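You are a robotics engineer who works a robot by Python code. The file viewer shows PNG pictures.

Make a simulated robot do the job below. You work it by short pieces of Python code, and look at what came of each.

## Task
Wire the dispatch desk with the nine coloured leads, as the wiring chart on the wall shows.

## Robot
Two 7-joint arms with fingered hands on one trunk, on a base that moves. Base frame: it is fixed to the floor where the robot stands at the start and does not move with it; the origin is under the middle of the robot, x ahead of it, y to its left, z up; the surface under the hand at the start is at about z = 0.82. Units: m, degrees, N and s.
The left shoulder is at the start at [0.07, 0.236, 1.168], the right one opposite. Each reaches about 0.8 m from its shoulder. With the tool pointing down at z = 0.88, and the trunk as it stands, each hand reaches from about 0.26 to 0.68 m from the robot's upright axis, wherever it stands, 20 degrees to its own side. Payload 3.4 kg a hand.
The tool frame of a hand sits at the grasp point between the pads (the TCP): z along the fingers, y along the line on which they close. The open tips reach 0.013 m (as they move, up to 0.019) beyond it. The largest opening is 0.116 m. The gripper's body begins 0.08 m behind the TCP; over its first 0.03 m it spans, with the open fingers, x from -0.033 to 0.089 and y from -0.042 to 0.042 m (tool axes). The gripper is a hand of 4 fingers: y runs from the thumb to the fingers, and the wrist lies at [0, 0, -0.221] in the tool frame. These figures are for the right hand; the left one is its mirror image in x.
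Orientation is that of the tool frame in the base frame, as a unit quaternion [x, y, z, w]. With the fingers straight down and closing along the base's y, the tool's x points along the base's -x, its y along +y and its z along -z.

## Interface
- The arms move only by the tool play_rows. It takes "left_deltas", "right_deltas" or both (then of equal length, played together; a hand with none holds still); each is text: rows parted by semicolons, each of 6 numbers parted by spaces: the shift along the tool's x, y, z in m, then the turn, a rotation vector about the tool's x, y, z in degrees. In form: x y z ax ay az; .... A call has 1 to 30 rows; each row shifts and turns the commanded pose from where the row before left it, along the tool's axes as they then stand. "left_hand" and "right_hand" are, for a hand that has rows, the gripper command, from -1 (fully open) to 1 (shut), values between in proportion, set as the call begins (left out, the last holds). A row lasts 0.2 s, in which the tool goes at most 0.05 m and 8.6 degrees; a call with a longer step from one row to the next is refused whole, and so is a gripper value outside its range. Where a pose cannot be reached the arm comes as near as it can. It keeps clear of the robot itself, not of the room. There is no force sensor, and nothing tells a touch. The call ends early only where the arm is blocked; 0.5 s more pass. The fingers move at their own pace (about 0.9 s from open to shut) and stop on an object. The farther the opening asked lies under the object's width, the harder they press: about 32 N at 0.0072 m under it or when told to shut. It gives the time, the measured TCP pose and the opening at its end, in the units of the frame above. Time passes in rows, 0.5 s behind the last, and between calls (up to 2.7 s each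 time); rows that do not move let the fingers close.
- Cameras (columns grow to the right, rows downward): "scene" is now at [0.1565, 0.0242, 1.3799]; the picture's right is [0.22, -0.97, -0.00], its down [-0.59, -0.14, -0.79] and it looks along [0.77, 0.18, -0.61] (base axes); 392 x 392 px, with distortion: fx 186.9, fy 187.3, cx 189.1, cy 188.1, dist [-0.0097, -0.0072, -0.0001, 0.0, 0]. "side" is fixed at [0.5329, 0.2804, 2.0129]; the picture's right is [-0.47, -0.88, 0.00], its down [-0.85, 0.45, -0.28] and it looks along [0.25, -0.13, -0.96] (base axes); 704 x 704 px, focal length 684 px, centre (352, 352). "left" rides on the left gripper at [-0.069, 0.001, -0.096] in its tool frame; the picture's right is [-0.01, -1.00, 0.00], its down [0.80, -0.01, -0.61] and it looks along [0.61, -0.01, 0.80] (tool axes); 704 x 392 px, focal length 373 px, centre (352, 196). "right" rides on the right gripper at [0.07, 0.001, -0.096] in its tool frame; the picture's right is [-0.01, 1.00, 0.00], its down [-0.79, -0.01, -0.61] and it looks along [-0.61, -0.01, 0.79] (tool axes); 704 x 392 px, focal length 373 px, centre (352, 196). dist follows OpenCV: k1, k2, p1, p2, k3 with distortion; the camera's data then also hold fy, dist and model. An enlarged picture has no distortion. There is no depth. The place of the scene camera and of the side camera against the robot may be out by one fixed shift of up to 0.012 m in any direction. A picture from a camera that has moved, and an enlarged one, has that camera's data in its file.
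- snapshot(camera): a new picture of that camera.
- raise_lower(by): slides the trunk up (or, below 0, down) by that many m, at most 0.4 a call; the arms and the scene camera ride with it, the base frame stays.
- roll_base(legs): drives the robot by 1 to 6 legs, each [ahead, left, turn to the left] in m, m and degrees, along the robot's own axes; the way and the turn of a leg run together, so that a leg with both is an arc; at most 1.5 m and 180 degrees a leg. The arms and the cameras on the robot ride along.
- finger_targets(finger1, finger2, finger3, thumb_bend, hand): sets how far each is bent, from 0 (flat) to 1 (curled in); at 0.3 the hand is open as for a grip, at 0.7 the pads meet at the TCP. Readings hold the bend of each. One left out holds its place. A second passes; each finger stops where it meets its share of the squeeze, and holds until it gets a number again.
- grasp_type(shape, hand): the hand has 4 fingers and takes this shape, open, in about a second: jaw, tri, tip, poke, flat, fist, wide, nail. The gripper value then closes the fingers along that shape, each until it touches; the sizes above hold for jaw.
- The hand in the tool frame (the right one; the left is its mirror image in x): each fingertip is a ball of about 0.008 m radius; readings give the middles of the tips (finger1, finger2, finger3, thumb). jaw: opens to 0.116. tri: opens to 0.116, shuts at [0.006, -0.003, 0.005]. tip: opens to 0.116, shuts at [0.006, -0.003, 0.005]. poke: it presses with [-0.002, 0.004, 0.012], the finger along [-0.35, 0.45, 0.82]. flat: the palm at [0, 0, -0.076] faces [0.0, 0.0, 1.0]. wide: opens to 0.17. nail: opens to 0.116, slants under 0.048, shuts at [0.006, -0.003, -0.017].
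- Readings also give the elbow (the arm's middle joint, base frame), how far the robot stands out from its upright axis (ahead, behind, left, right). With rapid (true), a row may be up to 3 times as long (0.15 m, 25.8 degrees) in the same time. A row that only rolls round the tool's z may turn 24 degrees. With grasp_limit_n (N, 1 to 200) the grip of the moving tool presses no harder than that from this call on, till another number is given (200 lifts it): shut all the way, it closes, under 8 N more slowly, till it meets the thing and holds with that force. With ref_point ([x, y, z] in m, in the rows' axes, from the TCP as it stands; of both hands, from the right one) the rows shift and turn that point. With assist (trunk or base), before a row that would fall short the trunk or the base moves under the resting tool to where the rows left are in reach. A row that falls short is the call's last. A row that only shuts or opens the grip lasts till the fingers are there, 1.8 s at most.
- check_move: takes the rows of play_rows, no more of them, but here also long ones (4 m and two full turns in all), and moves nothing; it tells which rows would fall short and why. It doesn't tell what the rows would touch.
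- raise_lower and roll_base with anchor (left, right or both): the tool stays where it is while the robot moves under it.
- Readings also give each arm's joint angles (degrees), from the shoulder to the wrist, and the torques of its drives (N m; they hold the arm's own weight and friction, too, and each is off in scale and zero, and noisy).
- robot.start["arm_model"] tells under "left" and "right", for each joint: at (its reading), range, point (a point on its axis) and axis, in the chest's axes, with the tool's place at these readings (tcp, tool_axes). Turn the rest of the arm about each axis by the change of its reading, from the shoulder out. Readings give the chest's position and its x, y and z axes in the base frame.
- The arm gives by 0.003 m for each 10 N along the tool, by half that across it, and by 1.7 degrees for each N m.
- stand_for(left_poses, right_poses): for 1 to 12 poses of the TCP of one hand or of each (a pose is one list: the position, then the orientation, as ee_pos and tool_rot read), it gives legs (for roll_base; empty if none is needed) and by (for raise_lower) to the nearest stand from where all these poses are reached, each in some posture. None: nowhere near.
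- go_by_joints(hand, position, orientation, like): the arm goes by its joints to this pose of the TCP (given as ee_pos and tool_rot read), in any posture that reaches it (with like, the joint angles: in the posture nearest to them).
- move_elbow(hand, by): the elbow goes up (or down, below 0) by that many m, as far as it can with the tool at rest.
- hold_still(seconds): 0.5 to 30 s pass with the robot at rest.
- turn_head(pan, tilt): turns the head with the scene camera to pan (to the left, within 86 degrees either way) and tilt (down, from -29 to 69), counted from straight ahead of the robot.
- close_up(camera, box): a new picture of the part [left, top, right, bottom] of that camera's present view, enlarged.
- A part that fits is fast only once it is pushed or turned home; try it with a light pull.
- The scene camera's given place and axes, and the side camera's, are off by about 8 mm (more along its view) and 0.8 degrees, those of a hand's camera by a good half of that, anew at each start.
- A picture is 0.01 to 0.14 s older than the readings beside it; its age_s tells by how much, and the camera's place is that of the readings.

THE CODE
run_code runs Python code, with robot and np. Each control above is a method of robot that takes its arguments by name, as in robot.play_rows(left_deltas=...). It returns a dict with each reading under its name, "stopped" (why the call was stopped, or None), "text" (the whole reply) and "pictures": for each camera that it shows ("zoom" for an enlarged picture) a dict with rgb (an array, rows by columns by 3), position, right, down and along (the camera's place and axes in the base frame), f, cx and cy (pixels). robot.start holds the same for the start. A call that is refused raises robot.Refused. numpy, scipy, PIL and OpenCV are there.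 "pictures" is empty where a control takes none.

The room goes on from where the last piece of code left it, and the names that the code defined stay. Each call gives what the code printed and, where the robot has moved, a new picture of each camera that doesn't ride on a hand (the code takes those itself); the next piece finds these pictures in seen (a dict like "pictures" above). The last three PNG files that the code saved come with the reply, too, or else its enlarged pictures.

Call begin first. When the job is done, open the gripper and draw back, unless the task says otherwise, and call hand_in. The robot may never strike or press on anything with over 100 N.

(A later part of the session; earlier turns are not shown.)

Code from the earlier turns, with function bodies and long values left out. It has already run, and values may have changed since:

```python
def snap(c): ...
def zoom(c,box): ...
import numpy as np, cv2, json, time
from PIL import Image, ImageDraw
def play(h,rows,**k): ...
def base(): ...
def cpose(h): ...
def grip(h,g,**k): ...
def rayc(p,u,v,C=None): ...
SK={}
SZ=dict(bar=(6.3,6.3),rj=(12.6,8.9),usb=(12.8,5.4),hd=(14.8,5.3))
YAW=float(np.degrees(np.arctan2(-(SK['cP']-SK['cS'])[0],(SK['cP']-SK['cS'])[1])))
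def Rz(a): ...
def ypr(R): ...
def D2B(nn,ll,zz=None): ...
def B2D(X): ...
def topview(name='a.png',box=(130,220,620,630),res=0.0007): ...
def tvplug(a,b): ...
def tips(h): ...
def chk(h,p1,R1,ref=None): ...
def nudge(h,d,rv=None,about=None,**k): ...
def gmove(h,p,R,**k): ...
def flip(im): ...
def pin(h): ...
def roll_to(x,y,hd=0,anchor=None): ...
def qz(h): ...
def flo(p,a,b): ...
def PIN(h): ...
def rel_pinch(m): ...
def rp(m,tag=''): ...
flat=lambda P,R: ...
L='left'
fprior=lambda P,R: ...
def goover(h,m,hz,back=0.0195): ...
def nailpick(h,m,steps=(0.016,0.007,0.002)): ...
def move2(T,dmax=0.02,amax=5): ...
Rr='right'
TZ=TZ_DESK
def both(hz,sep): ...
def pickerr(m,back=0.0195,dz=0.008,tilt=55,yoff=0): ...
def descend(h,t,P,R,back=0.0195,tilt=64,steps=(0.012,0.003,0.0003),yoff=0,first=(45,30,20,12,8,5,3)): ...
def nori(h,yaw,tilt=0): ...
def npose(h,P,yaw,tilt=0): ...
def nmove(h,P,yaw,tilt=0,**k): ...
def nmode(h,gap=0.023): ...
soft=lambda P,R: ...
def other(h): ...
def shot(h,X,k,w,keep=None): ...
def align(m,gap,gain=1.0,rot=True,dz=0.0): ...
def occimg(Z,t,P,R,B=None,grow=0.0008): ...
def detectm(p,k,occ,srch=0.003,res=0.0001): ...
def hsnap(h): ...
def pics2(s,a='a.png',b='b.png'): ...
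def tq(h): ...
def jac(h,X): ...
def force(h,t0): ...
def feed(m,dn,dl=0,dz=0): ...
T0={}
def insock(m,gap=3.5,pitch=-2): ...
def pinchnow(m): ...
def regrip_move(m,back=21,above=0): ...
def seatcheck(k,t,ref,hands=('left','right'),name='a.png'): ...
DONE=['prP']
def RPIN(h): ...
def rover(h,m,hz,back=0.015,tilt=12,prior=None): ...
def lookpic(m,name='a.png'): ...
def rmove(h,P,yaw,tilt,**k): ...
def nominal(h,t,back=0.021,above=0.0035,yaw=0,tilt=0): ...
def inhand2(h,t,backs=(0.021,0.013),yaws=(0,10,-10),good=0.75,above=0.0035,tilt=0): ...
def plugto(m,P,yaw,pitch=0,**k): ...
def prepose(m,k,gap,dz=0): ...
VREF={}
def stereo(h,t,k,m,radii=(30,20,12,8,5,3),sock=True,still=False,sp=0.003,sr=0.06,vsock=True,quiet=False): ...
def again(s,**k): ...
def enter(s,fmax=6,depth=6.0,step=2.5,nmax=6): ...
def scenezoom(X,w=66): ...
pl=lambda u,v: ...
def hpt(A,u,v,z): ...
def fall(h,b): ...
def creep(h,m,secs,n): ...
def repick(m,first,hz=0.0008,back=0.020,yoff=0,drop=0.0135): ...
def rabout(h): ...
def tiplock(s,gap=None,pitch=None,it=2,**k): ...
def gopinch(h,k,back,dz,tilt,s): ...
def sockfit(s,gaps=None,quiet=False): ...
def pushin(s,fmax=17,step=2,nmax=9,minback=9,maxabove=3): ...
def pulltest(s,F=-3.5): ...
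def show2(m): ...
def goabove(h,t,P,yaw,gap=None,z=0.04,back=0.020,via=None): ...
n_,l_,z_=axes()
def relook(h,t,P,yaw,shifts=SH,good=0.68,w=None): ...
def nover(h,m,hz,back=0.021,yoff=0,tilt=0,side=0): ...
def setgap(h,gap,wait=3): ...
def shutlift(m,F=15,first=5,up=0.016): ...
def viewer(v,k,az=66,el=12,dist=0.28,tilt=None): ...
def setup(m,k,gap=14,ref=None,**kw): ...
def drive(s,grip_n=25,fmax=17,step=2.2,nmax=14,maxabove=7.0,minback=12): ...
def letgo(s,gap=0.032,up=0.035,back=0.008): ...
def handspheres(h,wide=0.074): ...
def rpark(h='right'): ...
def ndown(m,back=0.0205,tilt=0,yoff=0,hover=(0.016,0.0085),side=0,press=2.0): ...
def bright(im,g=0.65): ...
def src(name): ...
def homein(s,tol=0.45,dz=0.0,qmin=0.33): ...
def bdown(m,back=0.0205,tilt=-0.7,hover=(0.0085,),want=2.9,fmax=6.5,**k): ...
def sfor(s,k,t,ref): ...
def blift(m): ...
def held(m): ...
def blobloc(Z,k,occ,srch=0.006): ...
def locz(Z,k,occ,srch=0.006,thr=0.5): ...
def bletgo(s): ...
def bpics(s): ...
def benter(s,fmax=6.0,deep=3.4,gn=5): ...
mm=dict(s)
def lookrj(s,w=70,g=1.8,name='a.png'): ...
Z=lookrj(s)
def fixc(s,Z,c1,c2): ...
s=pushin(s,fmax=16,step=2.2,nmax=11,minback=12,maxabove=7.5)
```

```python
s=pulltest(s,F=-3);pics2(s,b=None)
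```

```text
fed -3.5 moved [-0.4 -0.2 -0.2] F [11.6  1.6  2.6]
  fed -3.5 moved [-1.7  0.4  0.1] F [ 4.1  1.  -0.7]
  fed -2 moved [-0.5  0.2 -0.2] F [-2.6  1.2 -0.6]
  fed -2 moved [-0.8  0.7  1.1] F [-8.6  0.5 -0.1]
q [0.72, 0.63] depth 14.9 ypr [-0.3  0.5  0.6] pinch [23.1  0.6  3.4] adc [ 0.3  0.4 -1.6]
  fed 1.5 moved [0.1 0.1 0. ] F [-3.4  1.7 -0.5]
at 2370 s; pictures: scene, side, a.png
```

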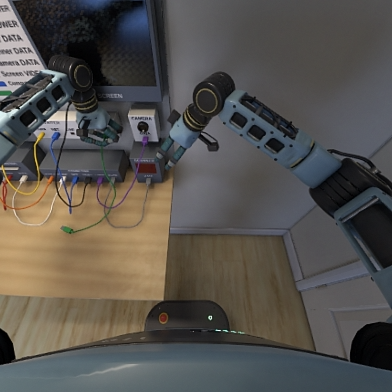

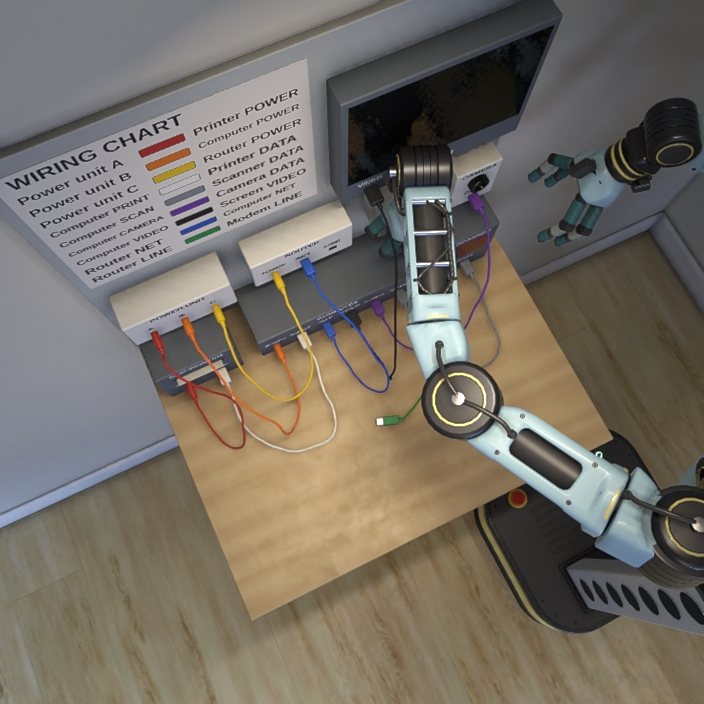

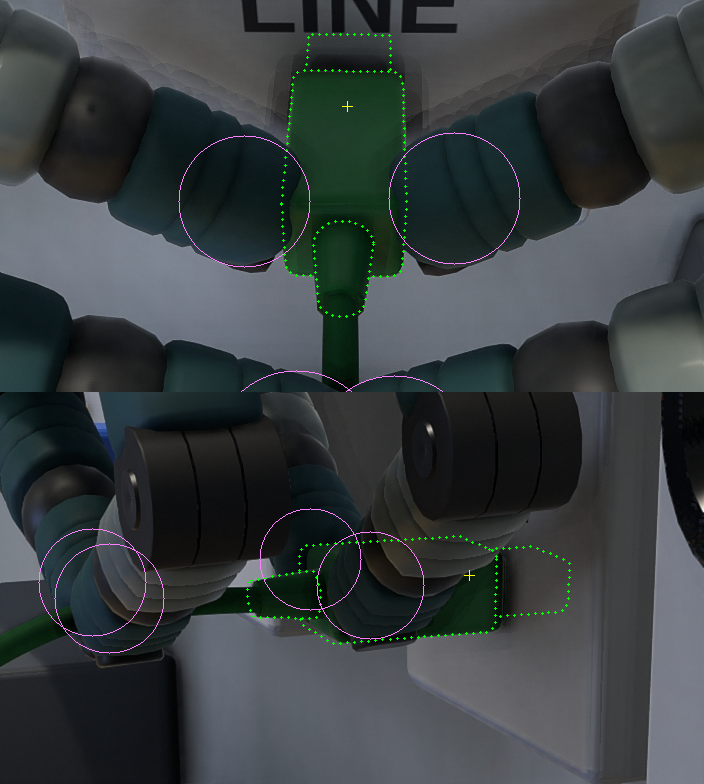

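```python
feed(s,1.5)
grip(L,1-2*0.026/0.116,grasp_limit_n=200);play(L,[[0]*6]*2)
print(tips(L) if False else '',force(L,T0[L]))
nudge(L,-0.012*n_+0.022*z_,dmax=0.008);print(force(L,T0[L]))
A=hsnap(L);V=hsnap(Rr)
Image.fromarray(np.vstack([flip(x['rgb']) if x['down'][2]>0 else x['rgb'] for x in (A,V)])).save('b.png')
DONE.append('mL');print(DONE)
```

```text
fed 1.5 moved [ 0.2 -0.1 -0.1] F [-0.4  0.6  0. ]
 [-0.3  0.  -0.8]
[-0.7  0.2 -0.4]
['prP', 'pA', 'cN', 'rN', 'cV', 'scr', 'cPr', 'prD', 'cP', 'pB', 'cS', 'sc', 'cam', 'cC', 'pC', 'rP', 'mL']
at 2374 s; pictures: scene, side, b.png
```

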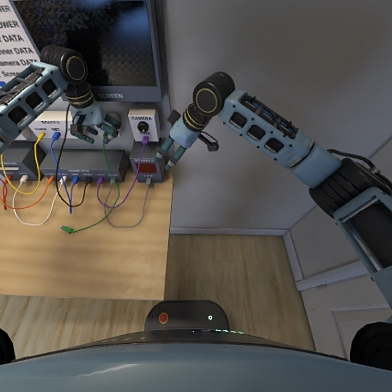

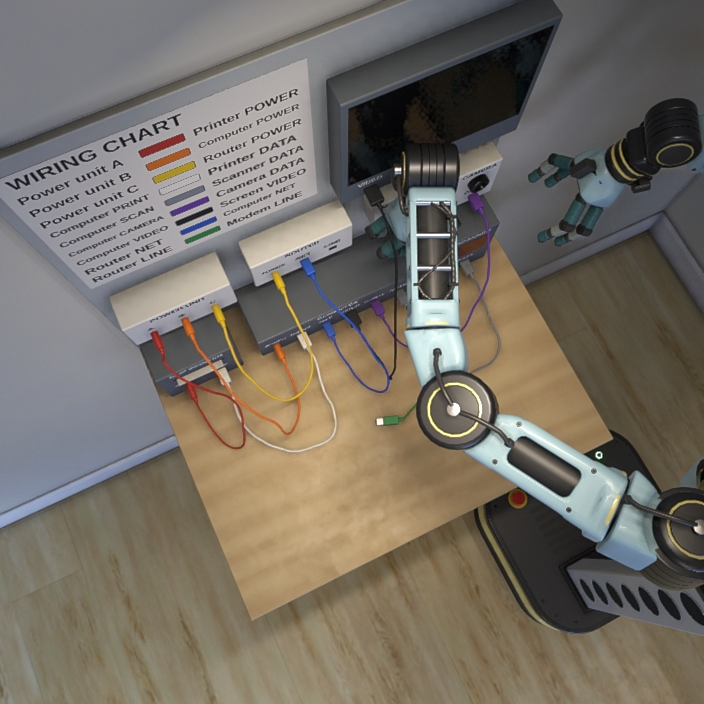

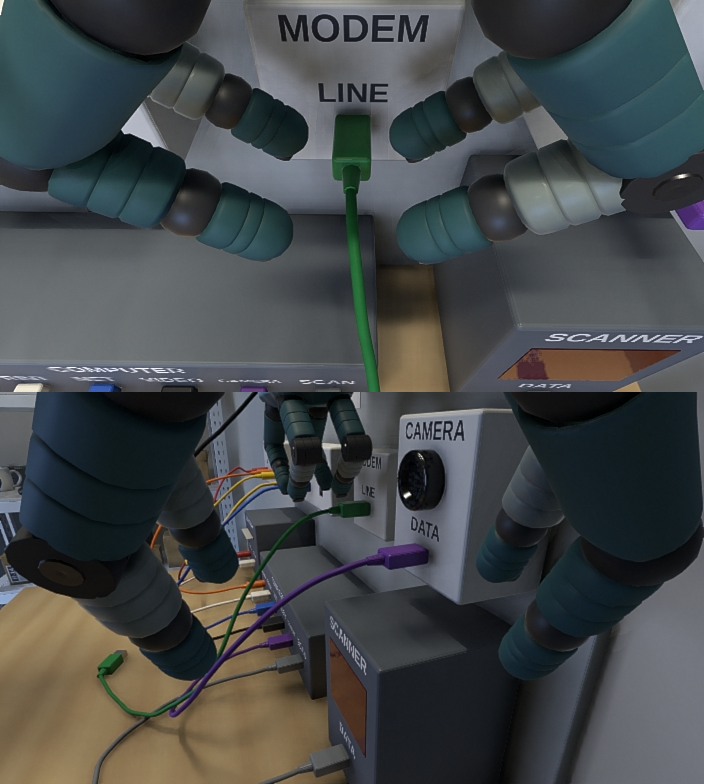

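```python
print(B2D(pin(L)).round(3))
nudge(L,-0.03*n_-0.012*l_+0.005*z_,dmax=0.012);print(force(L,T0[L]))
nudge(L,-0.20*n_,dmax=0.025);print(B2D(pin(L)).round(3))
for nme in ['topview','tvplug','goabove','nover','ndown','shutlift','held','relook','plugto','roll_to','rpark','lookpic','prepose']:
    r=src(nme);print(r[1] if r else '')
```

```text
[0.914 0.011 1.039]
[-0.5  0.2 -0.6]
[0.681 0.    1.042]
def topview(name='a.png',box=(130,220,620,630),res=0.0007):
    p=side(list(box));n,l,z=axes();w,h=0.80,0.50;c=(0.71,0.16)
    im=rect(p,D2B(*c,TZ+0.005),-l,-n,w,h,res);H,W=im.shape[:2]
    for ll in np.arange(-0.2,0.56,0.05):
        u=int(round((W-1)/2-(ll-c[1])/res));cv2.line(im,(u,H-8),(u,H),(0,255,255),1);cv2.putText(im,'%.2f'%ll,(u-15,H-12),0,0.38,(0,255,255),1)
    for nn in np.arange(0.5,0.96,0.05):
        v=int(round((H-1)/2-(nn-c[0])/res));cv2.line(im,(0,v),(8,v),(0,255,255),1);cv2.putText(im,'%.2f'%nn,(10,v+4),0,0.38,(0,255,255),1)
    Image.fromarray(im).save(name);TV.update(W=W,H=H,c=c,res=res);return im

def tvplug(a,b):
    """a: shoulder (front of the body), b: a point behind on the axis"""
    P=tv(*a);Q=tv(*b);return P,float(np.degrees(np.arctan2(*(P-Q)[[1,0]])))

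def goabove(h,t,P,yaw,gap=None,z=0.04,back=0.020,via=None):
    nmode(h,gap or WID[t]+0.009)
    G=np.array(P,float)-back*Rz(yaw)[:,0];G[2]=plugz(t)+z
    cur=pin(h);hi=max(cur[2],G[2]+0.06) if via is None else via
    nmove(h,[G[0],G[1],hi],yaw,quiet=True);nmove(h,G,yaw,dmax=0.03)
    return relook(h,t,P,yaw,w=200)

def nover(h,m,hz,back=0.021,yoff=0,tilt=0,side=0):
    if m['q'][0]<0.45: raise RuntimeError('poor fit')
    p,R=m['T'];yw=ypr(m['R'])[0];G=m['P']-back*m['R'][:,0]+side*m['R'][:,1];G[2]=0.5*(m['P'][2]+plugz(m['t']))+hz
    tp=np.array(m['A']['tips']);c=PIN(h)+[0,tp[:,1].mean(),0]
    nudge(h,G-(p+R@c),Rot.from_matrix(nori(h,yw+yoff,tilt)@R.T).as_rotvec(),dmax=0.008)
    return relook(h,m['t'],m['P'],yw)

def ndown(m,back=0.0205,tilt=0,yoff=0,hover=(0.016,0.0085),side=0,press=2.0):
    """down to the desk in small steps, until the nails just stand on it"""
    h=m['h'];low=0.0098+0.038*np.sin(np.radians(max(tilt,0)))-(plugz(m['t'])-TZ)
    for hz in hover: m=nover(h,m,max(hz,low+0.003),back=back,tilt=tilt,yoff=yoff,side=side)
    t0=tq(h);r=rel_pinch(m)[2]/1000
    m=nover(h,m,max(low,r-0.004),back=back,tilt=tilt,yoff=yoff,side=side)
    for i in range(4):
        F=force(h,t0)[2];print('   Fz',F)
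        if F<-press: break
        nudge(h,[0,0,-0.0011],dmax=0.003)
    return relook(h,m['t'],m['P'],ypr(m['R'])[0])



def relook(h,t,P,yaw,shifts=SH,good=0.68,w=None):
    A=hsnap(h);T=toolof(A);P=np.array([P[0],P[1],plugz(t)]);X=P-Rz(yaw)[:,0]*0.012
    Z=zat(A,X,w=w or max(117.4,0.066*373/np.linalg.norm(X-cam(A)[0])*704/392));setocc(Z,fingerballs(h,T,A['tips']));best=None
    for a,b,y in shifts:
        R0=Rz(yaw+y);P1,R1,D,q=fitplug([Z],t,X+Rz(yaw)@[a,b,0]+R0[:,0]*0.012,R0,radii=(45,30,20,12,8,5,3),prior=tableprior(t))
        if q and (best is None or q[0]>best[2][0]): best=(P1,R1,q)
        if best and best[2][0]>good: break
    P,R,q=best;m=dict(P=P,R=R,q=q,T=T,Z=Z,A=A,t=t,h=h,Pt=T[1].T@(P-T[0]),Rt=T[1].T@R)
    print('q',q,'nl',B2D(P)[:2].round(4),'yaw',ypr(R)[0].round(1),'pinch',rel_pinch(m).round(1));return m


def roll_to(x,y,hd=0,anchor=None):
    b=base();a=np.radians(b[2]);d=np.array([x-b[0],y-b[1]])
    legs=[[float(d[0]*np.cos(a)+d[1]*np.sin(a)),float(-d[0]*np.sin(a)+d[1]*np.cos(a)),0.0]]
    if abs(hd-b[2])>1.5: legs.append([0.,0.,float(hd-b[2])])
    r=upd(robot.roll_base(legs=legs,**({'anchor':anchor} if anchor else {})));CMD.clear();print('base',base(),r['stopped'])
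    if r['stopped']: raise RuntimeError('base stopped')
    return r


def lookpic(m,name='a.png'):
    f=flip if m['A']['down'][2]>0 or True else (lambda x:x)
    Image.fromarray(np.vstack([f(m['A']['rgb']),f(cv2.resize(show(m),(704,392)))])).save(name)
at 2377 s; pictures: scene, side
```

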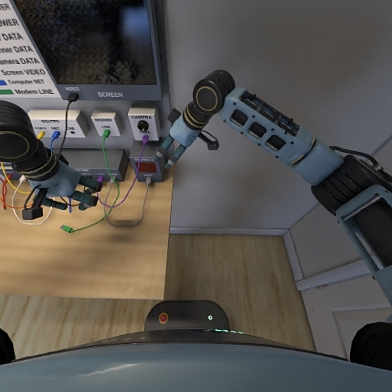

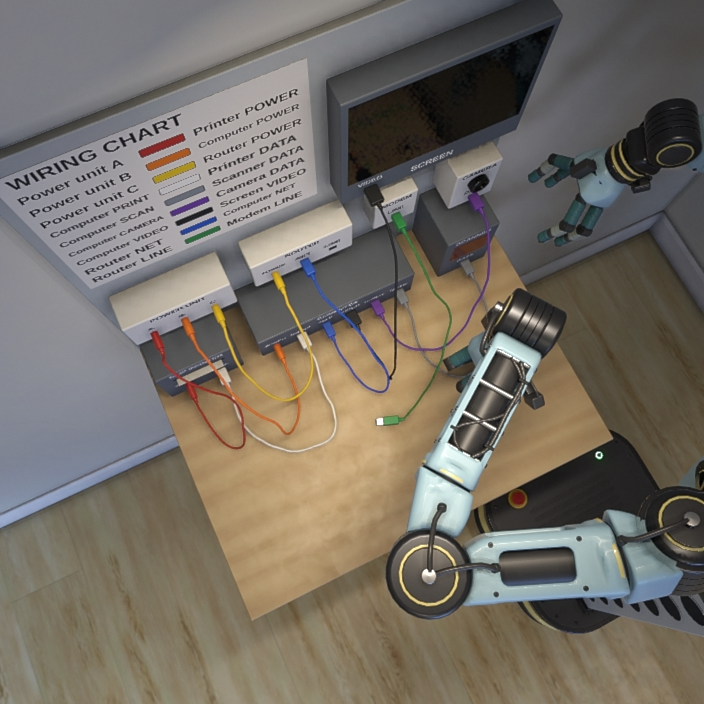

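```python
import inspect
p,R=cpose(Rr);print(B2D(p),rpark()[0],base())
im=topview('a.png')
```

```text
[ 0.846  -0.2102  1.0315] [ 0.7841 -0.5597  1.0628] (0.2904, -0.2784, -1.3)
at 2377 s; pictures: a.png
```

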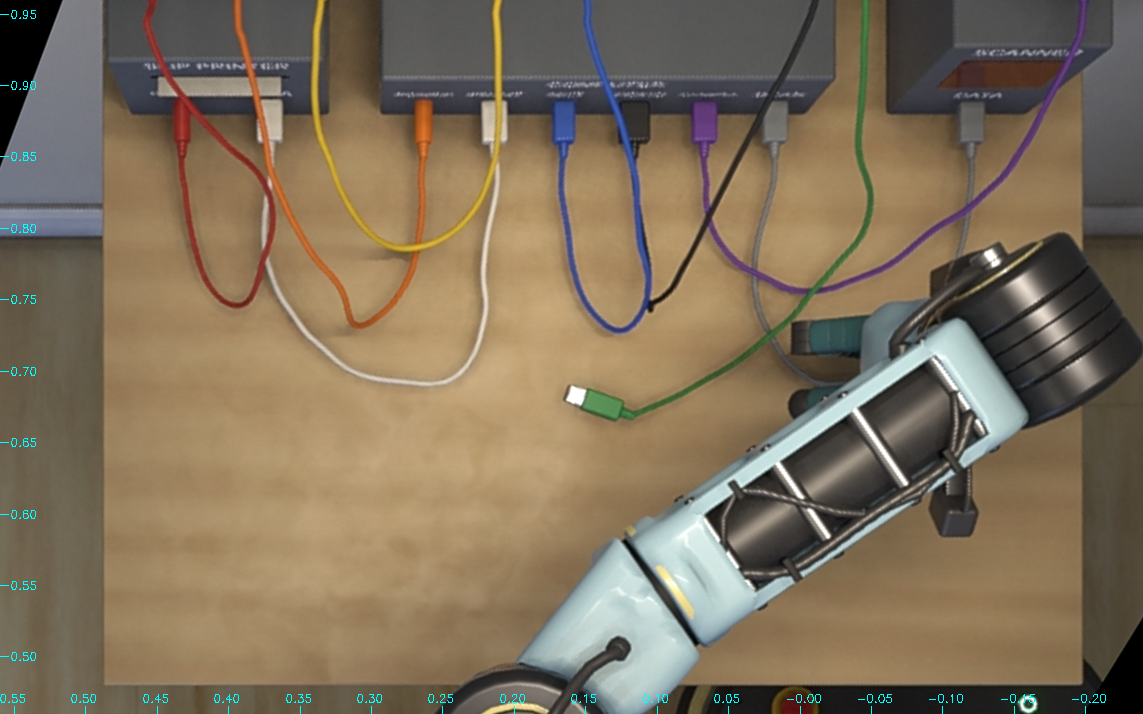

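```python
p,R=cpose(Rr);gmove(Rr,p-0.05*l_-0.04*n_+0.03*z_,R,quiet=True)
gmove(Rr,*rpark())
P,yw=tvplug((586,398),(620,409));print(B2D(P),yw)
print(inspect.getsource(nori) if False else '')
def npose(h,G,yaw,tilt=0):
    R=nori(h,yaw,tilt);return np.array(G)-R@PIN(h),R
G=P-0.021*Rz(yw)[:,0];G[2]=TZ+0.01
for name,T in (('pick',npose(L,G,yw)),('rL',npose(L,SK['rL']-0.022*n_,YAW))):
    print(name,chk(L,*T)['text'][:250])
```

```text
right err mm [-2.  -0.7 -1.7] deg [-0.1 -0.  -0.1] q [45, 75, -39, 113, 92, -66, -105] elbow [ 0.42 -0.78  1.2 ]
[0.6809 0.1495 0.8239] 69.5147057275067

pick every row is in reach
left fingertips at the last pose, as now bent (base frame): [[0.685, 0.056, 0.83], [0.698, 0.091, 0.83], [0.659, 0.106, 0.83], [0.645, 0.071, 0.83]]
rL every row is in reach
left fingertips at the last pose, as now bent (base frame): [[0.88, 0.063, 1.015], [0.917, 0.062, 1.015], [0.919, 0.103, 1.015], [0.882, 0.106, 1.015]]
at 2381 s; pictures: scene, side
```

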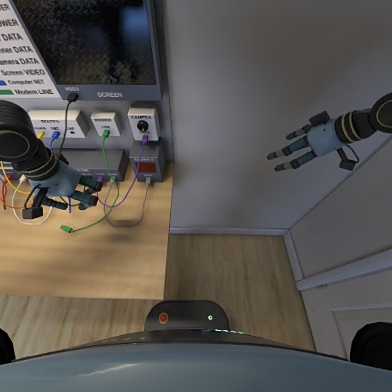

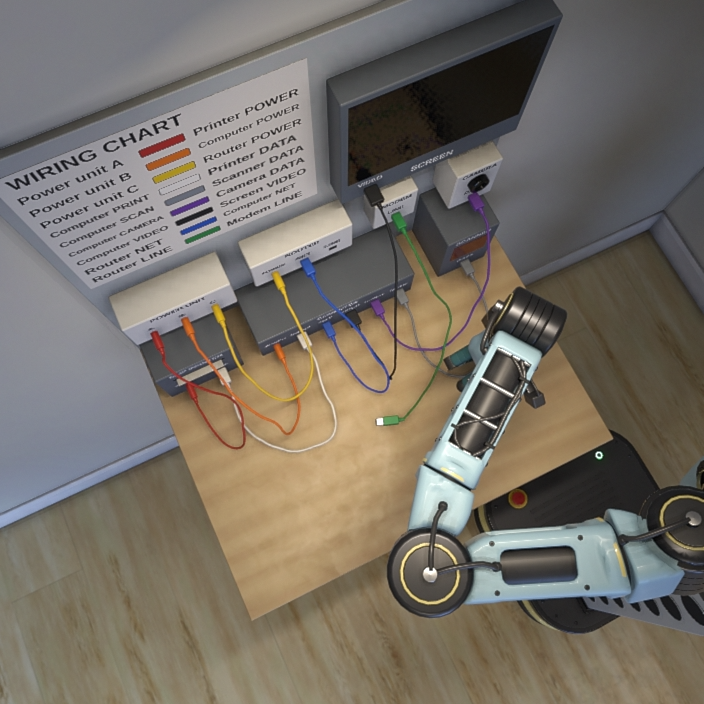

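```python
nudge(L,-0.02*n_,dmax=0.02)
roll_to(0.29,-0.18,-1.3)
print(B2D(pin(L)).round(3))
m=goabove(L,'rj',P,yw,gap=0.028,z=0.055,via=1.0);lookpic(m)
```

```text
base (0.2868, -0.1787, -1.6) None
[0.657 0.098 1.043]
tips [[-19.9, 22.0, -16.3], [18.8, 22.7, -17.9], [19.8, -22.0, -16.8], [-19.0, -22.0, -16.9]]
left err mm [ 1.4 -1.7  1.1] deg [ 0.2 -0.1  0.1] q [49, 69, -75, 118, 66, -76, 31] elbow [0.47 0.3  1.17]
q [0.81] nl [0.6814 0.1532] yaw 68.2 pinch [22.6  1.6 52.2]
at 2391 s; pictures: scene, side, a.png
```

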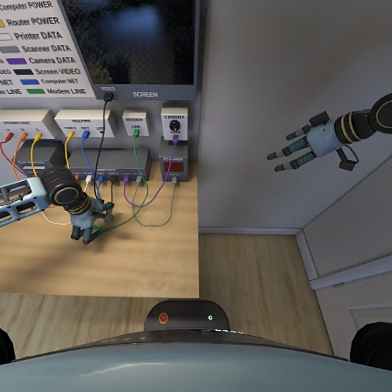

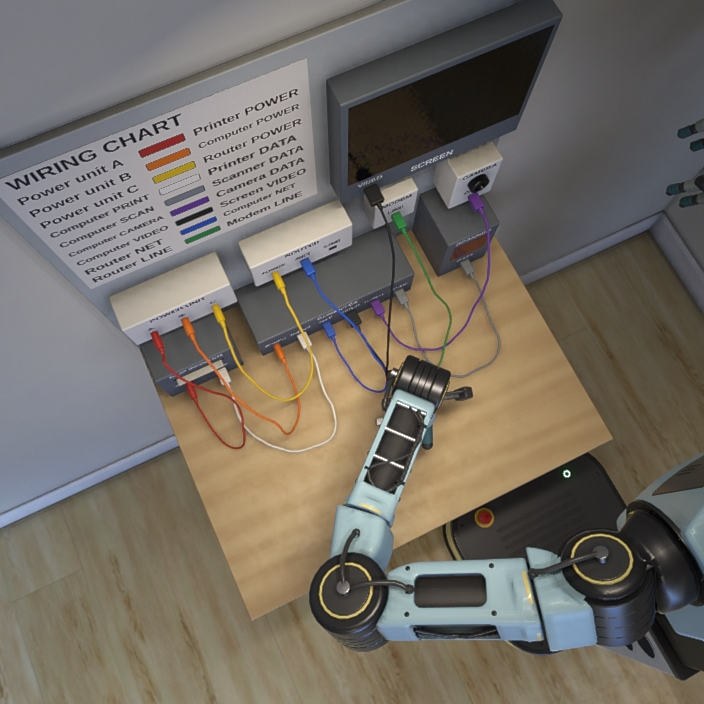

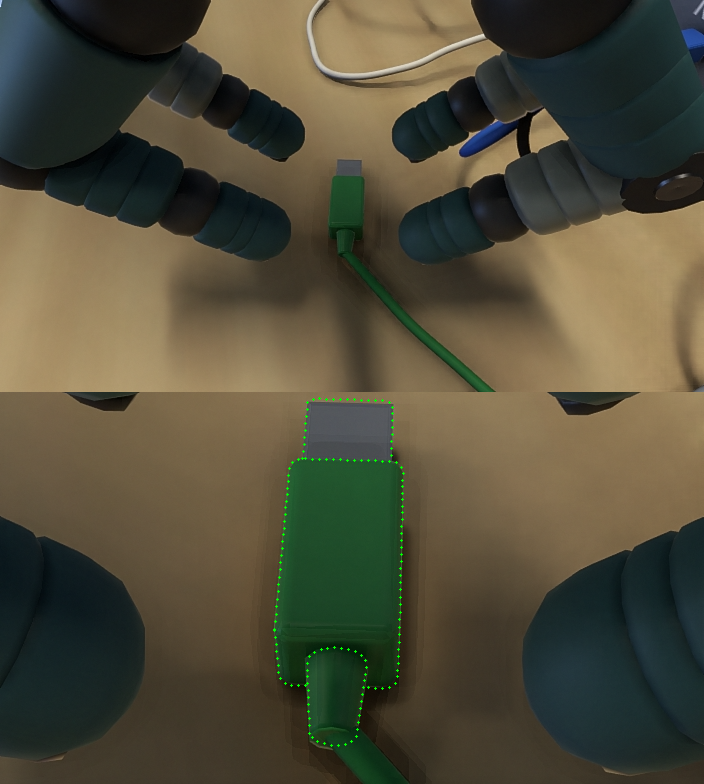

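```python
A=m['A']
for u,v in [(345,253),(362,271),(380,290),(410,325),(450,360)]:
    o,d=rayc(A,703-u,391-v);X=o+d*((TZ+0.003-o[2])/d[2]);print(((X-m['P'])@m['R']*1000).round(1))
print(force(L,T0[L]))
```

```text
[-34.5  -0.2  -4.5]
[-42.5  -7.5  -4.7]
[-50.3 -14.7  -4.8]
[-63.6 -25.7  -5. ]
[-75.4 -39.1  -5.2]
[-0.2  0.4 -5.1]
at 2391 s; pictures: none, as the robot has not moved
```

```python
setgap(L,0.034)
m=relook(L,'rj',m['P'],ypr(m['R'])[0],w=200)
m=nover(L,m,0.03,back=0.022,yoff=10,tilt=1)
m=ndown(m,back=0.022,tilt=1,yoff=10);lookpic(m)
```

```text
q [0.84] nl [0.68   0.1507] yaw 68.3 pinch [22.8  1.2 52. ]
q [0.84] nl [0.682  0.1529] yaw 68.6 pinch [22.3  1.  30.3]
q [0.84] nl [0.68   0.1524] yaw 68.5 pinch [22.8  0.5 15.5]
q [0.81] nl [0.6814 0.1522] yaw 68.5 pinch [22.4  0.1  7.2]
q [0.82] nl [0.6817 0.1532] yaw 68.3 pinch [21.5  0.8  4. ]
   Fz -4.1
q [0.82] nl [0.6817 0.1531] yaw 68.4 pinch [21.5  0.8  3.9]
at 2396 s; pictures: scene, side, a.png
```

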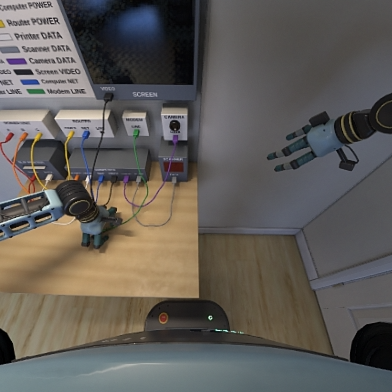

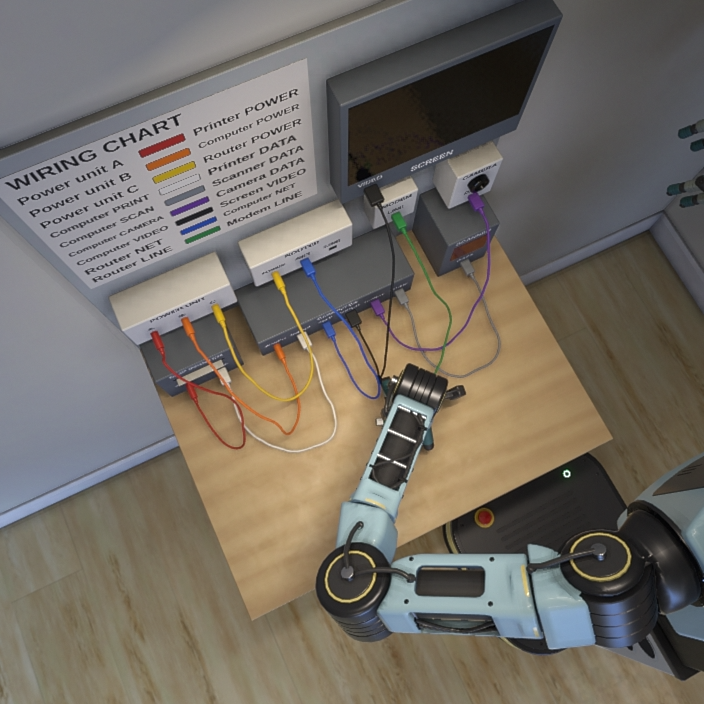

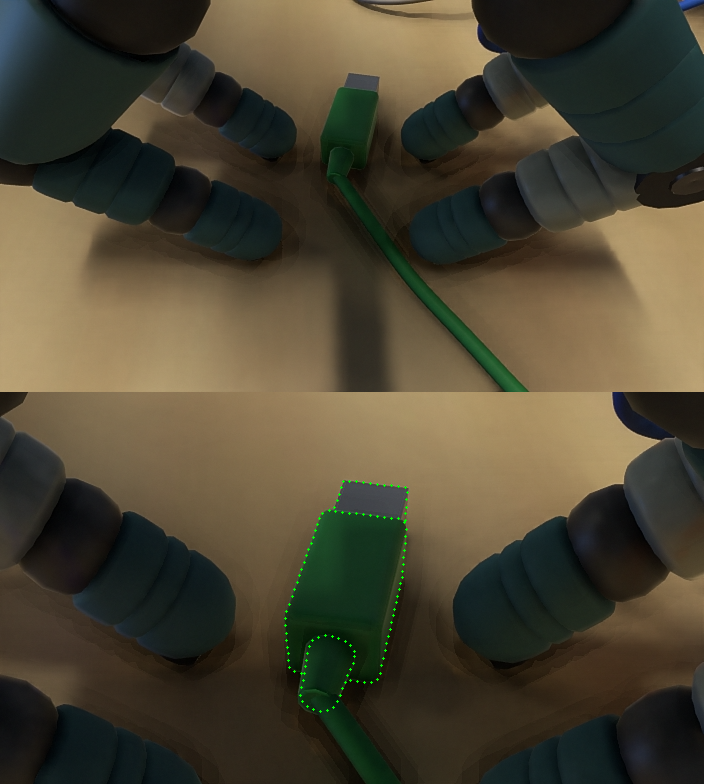

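```python
m=shutlift(m,F=20);lookpic(m)
```

```text
[[-18.2, 16.6, -17.6], [19.7, 16.1, -16.7], [19.1, -16.1, -16.7], [-18.9, -14.5, -17.7]]
[[-18.4, 6.7, -18.3], [19.3, 13.6, -18.6], [19.2, -11.7, -19.1], [-18.7, -5.3, -18.1]]
in hand q [0.92] pinch [23.22  0.93  4.95] yaw/pitch/roll in hand [ 2.5   1.78 -0.64]
at 2401 s; pictures: scene, side, a.png
```

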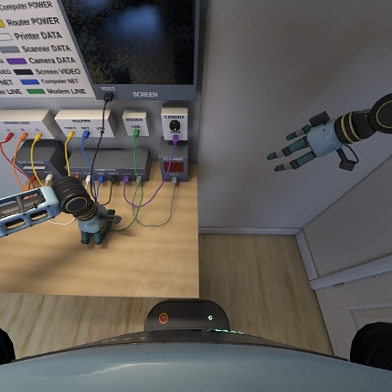

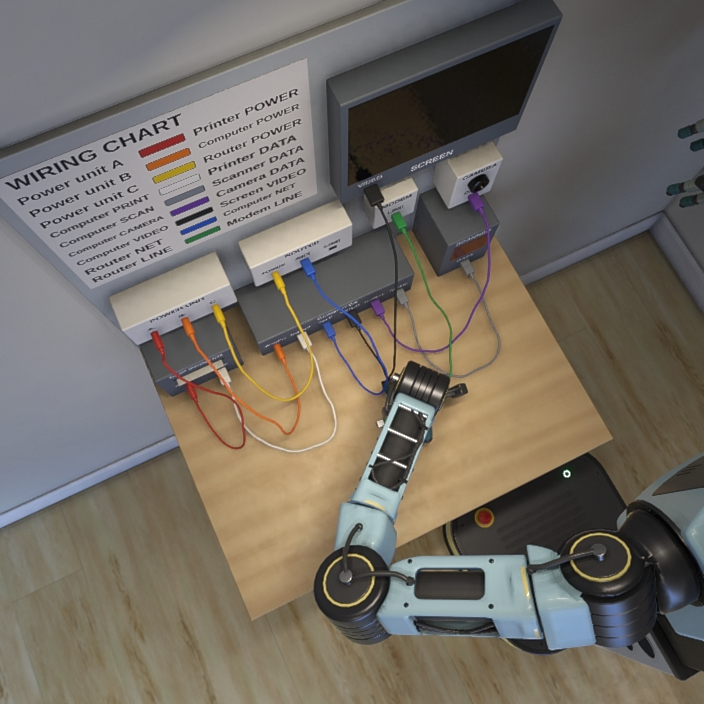

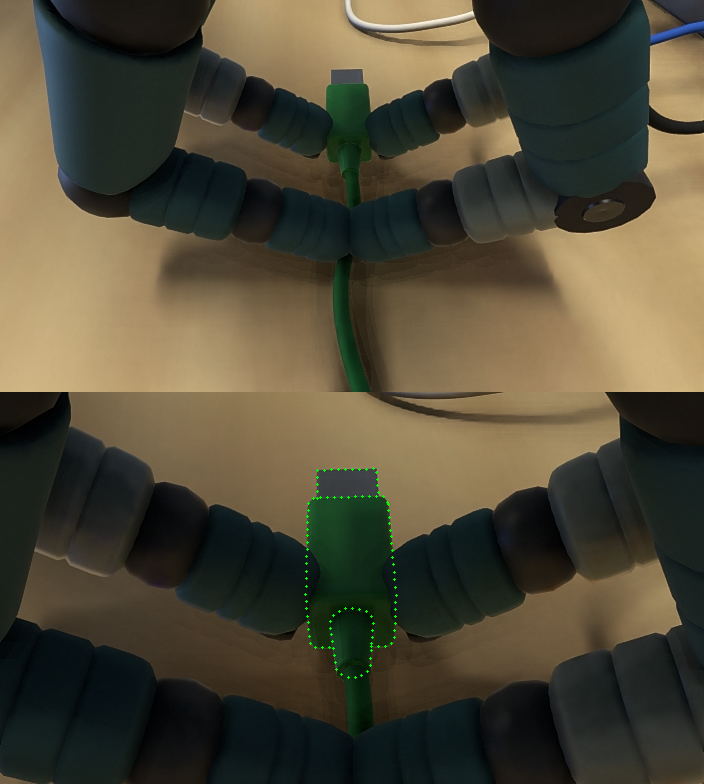

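```python
play(L,[[0]*6],grasp_limit_n=24)
plugto(m,D2B(0.665,0.15,TZ+0.035),70,dmax=0.01);m=held(m)
plugto(m,D2B(0.69,0.145,TZ+0.05),35,dmax=0.012,amax=5);m=held(m)
plugto(m,D2B(0.70,0.145,TZ+0.08),YAW,dmax=0.012,amax=5);m=held(m);lookpic(m)
```

```text
left err mm [-0.4 -0.7  0. ] deg [ 0.  -0.1 -0.2] q [46, 68, -77, 119, 61, -75, 32] elbow [0.47 0.3  1.16]
2406.8 [0.92] [22.75 -0.02  4.71] [69.82  0.27 -0.31] [  6.7  11.7 -11.7  -3.7]
left err mm [-1.8 -1.7 -0.4] deg [ 0.3 -0.2 -0.2] q [49, 71, -77, 120, 63, -75, -4] elbow [0.46 0.3  1.17]
2408.9 [0.91] [22.44 -0.01  4.48] [35.22  0.35  0.27] [  6.7  11.7 -11.7  -3.7]
left err mm [ 0.1 -1.6  0.6] deg [-0.1 -0.2 -0.2] q [52, 77, -76, 122, 68, -74, -46] elbow [0.44 0.31 1.2 ]
2411.3 [0.92] [22.34 -0.03  4.4 ] [-2.47  0.3   0.18] [  6.7  11.7 -11.7  -3.7]
at 2411 s; pictures: scene, side, a.png
```

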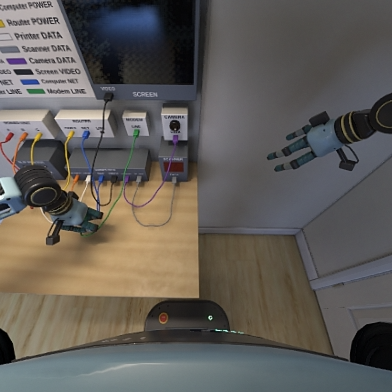

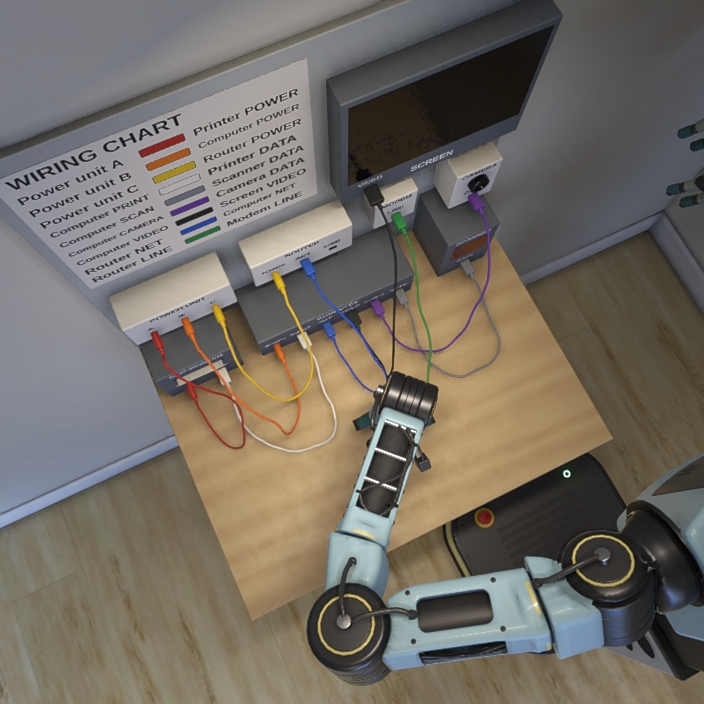

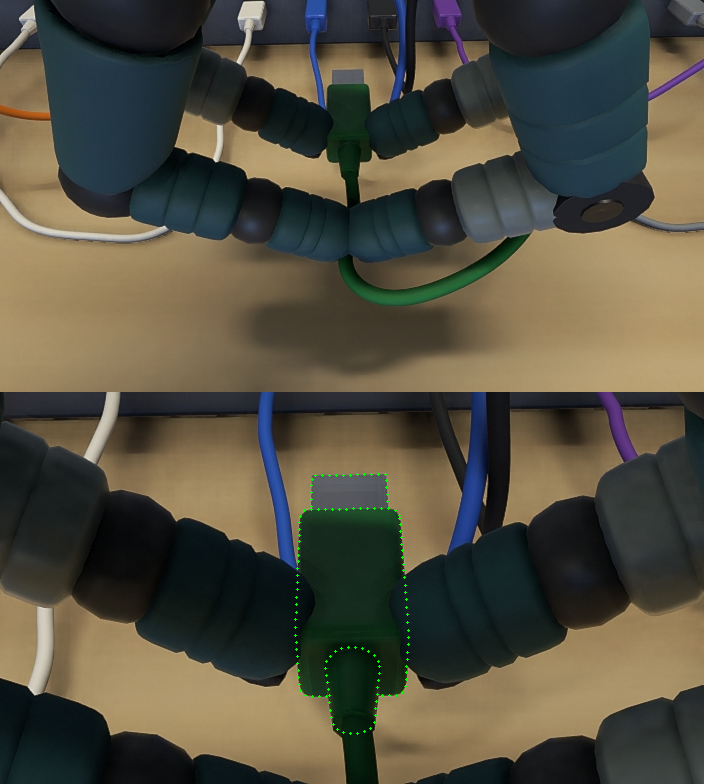

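```python
plugto(m,D2B(0.715,0.16,1.045),YAW,dmax=0.02);m=held(m)
plugto(m,D2B(0.80,0.16,1.045),YAW,dmax=0.02);m=held(m)
A=hsnap(L)
sp=snap('scene');z1=zoom('scene',[40,70,190,220])
Image.fromarray(np.vstack([flip(A['rgb']),cv2.resize(z1['rgb'],(704,704))])).save('a.png')
```

```text
left err mm [-0.1  0.1 -0.4] deg [-0.2 -0.3 -0.1] q [64, 81, -61, 125, 87, -94, -50] elbow [0.44 0.32 1.22]
2413.7 [0.91] [23.09 -0.03  5.05] [-2.56 -0.03  0.24] [  6.7  11.7 -11.7  -3.7]
left err mm [-2.5 -0.3  2. ] deg [-0.1 -0.1 -0.1] q [69, 65, -65, 104, 82, -97, -57] elbow [0.5  0.29 1.21]
2415.7 [0.87] [23.29 -0.01  5.29] [-2.79 -0.27  0.23] [  6.7  11.7 -11.7  -3.7]
at 2416 s; pictures: scene, side, a.png
```

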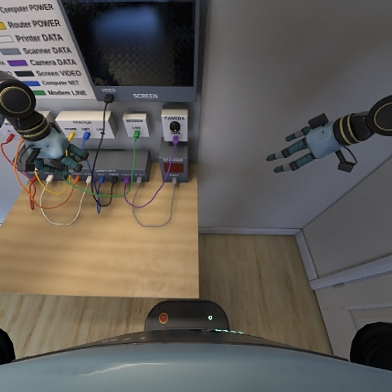

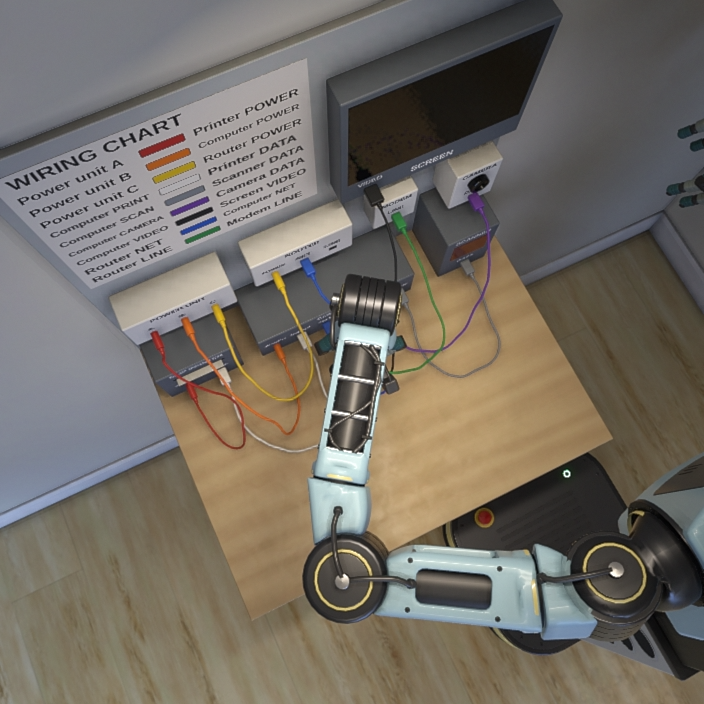

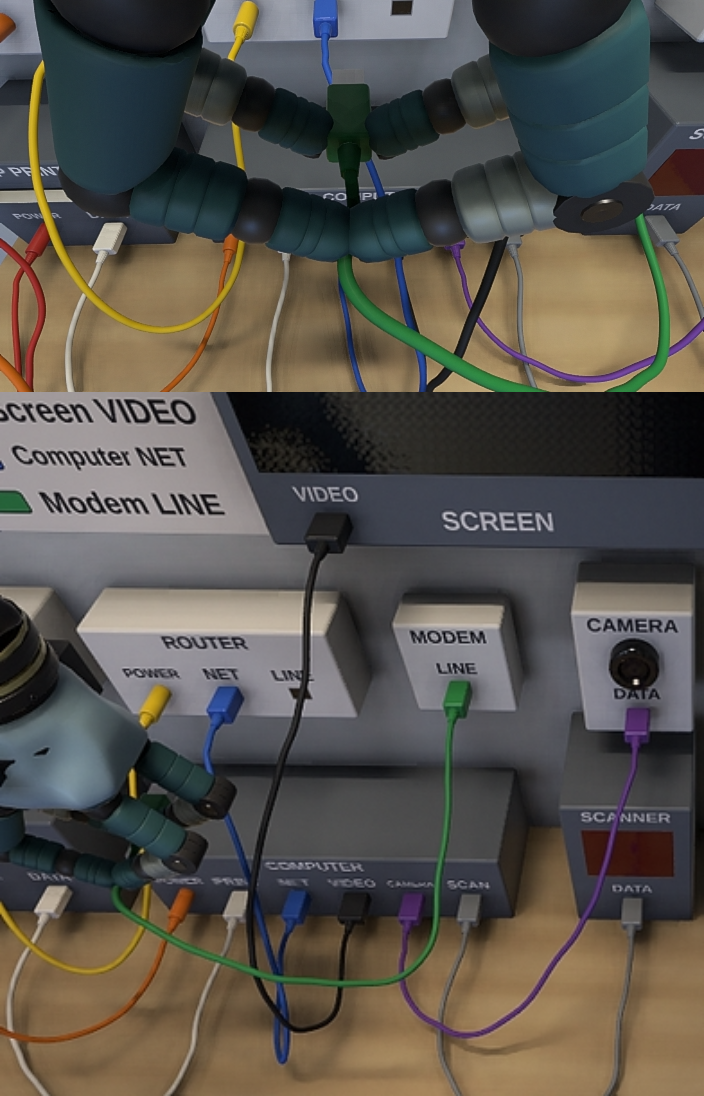

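```python
plugto(m,D2B(0.86,0.14,1.035),YAW,dmax=0.015);m=held(m)
for az,el,dist in ((66,13,0.45),(64,14,0.42),(62,14,0.40),(60,15,0.36)):
    T=viewer(Rr,'rL',az=az,el=el,dist=dist);print(az,el,dist,chk(Rr,*T)['text'][:60].replace('\n',' '))
```

```text
left err mm [-0.7 -2.6  2.1] deg [-0.2 -0.1  0.2] q [72, 52, -66, 88, 77, -99, -61] elbow [0.55 0.25 1.19]
2417.5 [0.89] [22.96 -0.06  4.85] [-2.56  0.57  0.36] [  6.7  11.7 -11.7  -3.7]
viewer [ 0.802 -0.181  1.074] [(63.0, 'lens', 0), (65.3, 'camera', 0)]
66 13 0.45 every row is in reach right fingertips at the last pose, as 
viewer [ 0.804 -0.148  1.073] [(48.6, 'lens', 0), (61.2, 'camera', 0)]
64 14 0.42 every row is in reach right fingertips at the last pose, as 
viewer [ 0.803 -0.126  1.068] [(47.6, 'lens', 0), (62.4, 'camera', 0)]
62 14 0.4 every row is in reach right fingertips at the last pose, as 
viewer [ 0.813 -0.087  1.064] [(38.4, 'lens', 0), (52.9, 'camera', 0)]
60 15 0.36 every row is in reach right fingertips at the last pose, as
at 2418 s; pictures: scene, side, 5110_zoom.png
```

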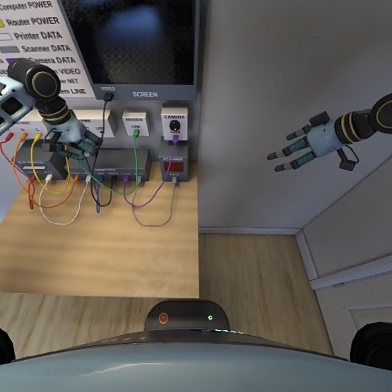

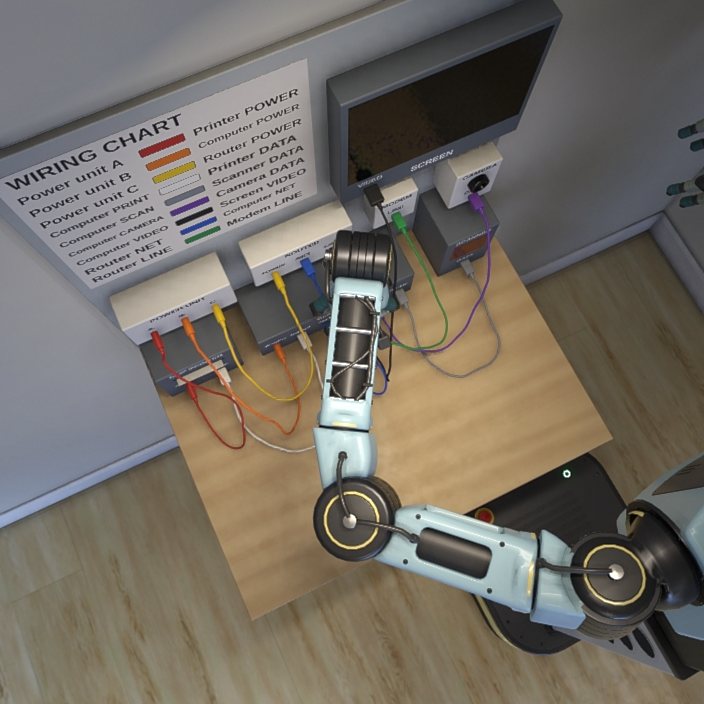

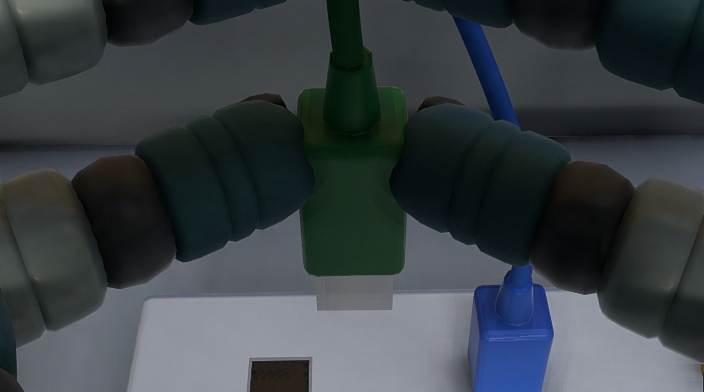

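```python
VREF['rL']=None
s=setup(m,'rL',gap=16,az=64,el=14,dist=0.42);pics2(s);print(s['adc'],s['vdc'])
```

```text
viewer [ 0.804 -0.148  1.073] [(48.6, 'lens', 0), (61.2, 'camera', 0)]
left [ 0.6 -1.2 -0.5] [-0.2 -0.1  0. ] [73, 41, -67, 72, 73, -96, -65]
right [0.8 0.4 0.1] [0.  0.2 0.4] [64, 28, -56, 102, 71, -80, -92]
q [0.85, 0.72] sock 0.93 0.96 False tip [-16.3   0.6  -1.2] ypr [-0.3 -0.8 -0.4] pinch [22.5 -0.   4.8]
[0.0002 0.0016 0.0001] [ 0.0022 -0.0013 -0.0005]
at 2423 s; pictures: scene, side, a.png, b.png
```

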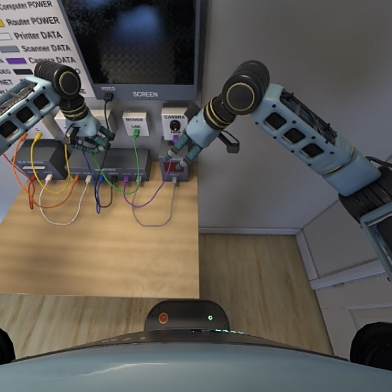

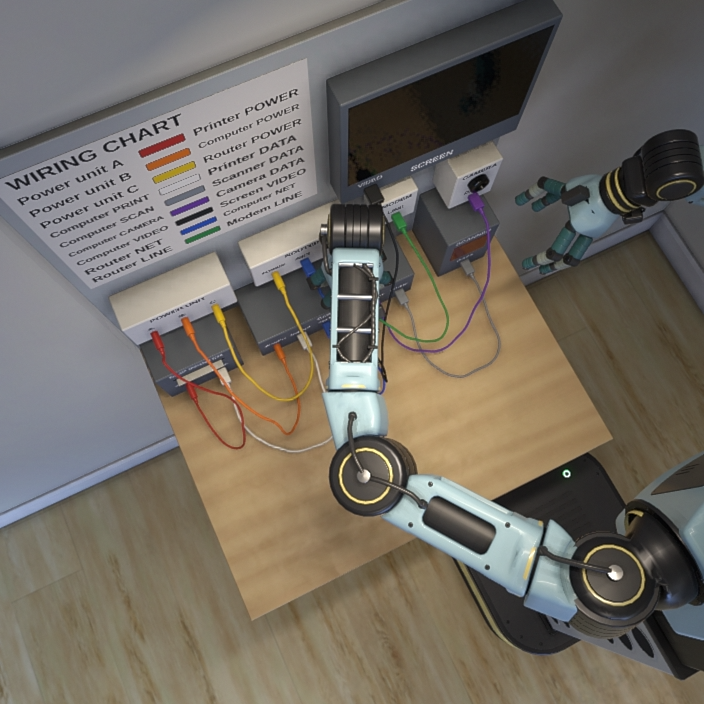

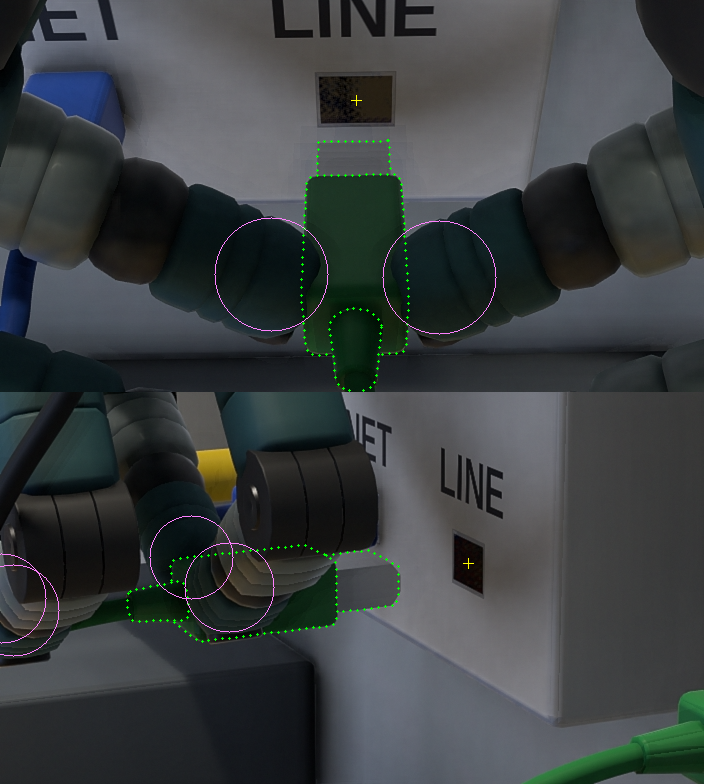

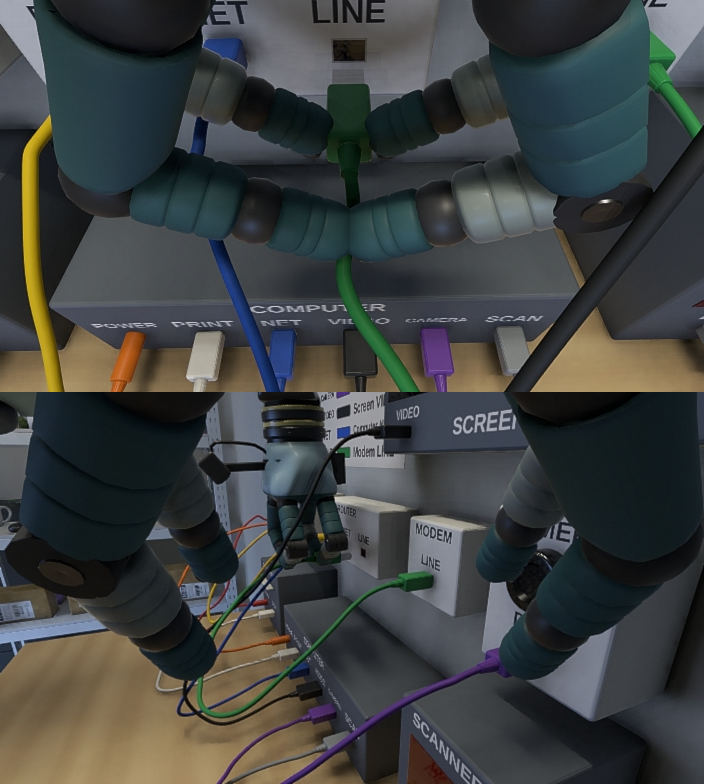

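```python
align(s,8);s=again(s)
align(s,4,gain=0.85,rot=False);s=again(s)
pics2(s,b=None);Z=lookrj(s,name='b.png')
```

```text
q [0.87, 0.67] sock 0.93 0.95 False tip [-7.8  0.4  0.6] ypr [ 0.1  0.1 -0.2] pinch [22.8 -0.   5. ]
q [0.79, 0.74] sock 0.92 0.91 False tip [-4.2  0.3 -0.3] ypr [0.2 0.1 0. ] pinch [22.1 -0.   4.5]
at 2424 s; pictures: scene, side, a.png, b.png
```

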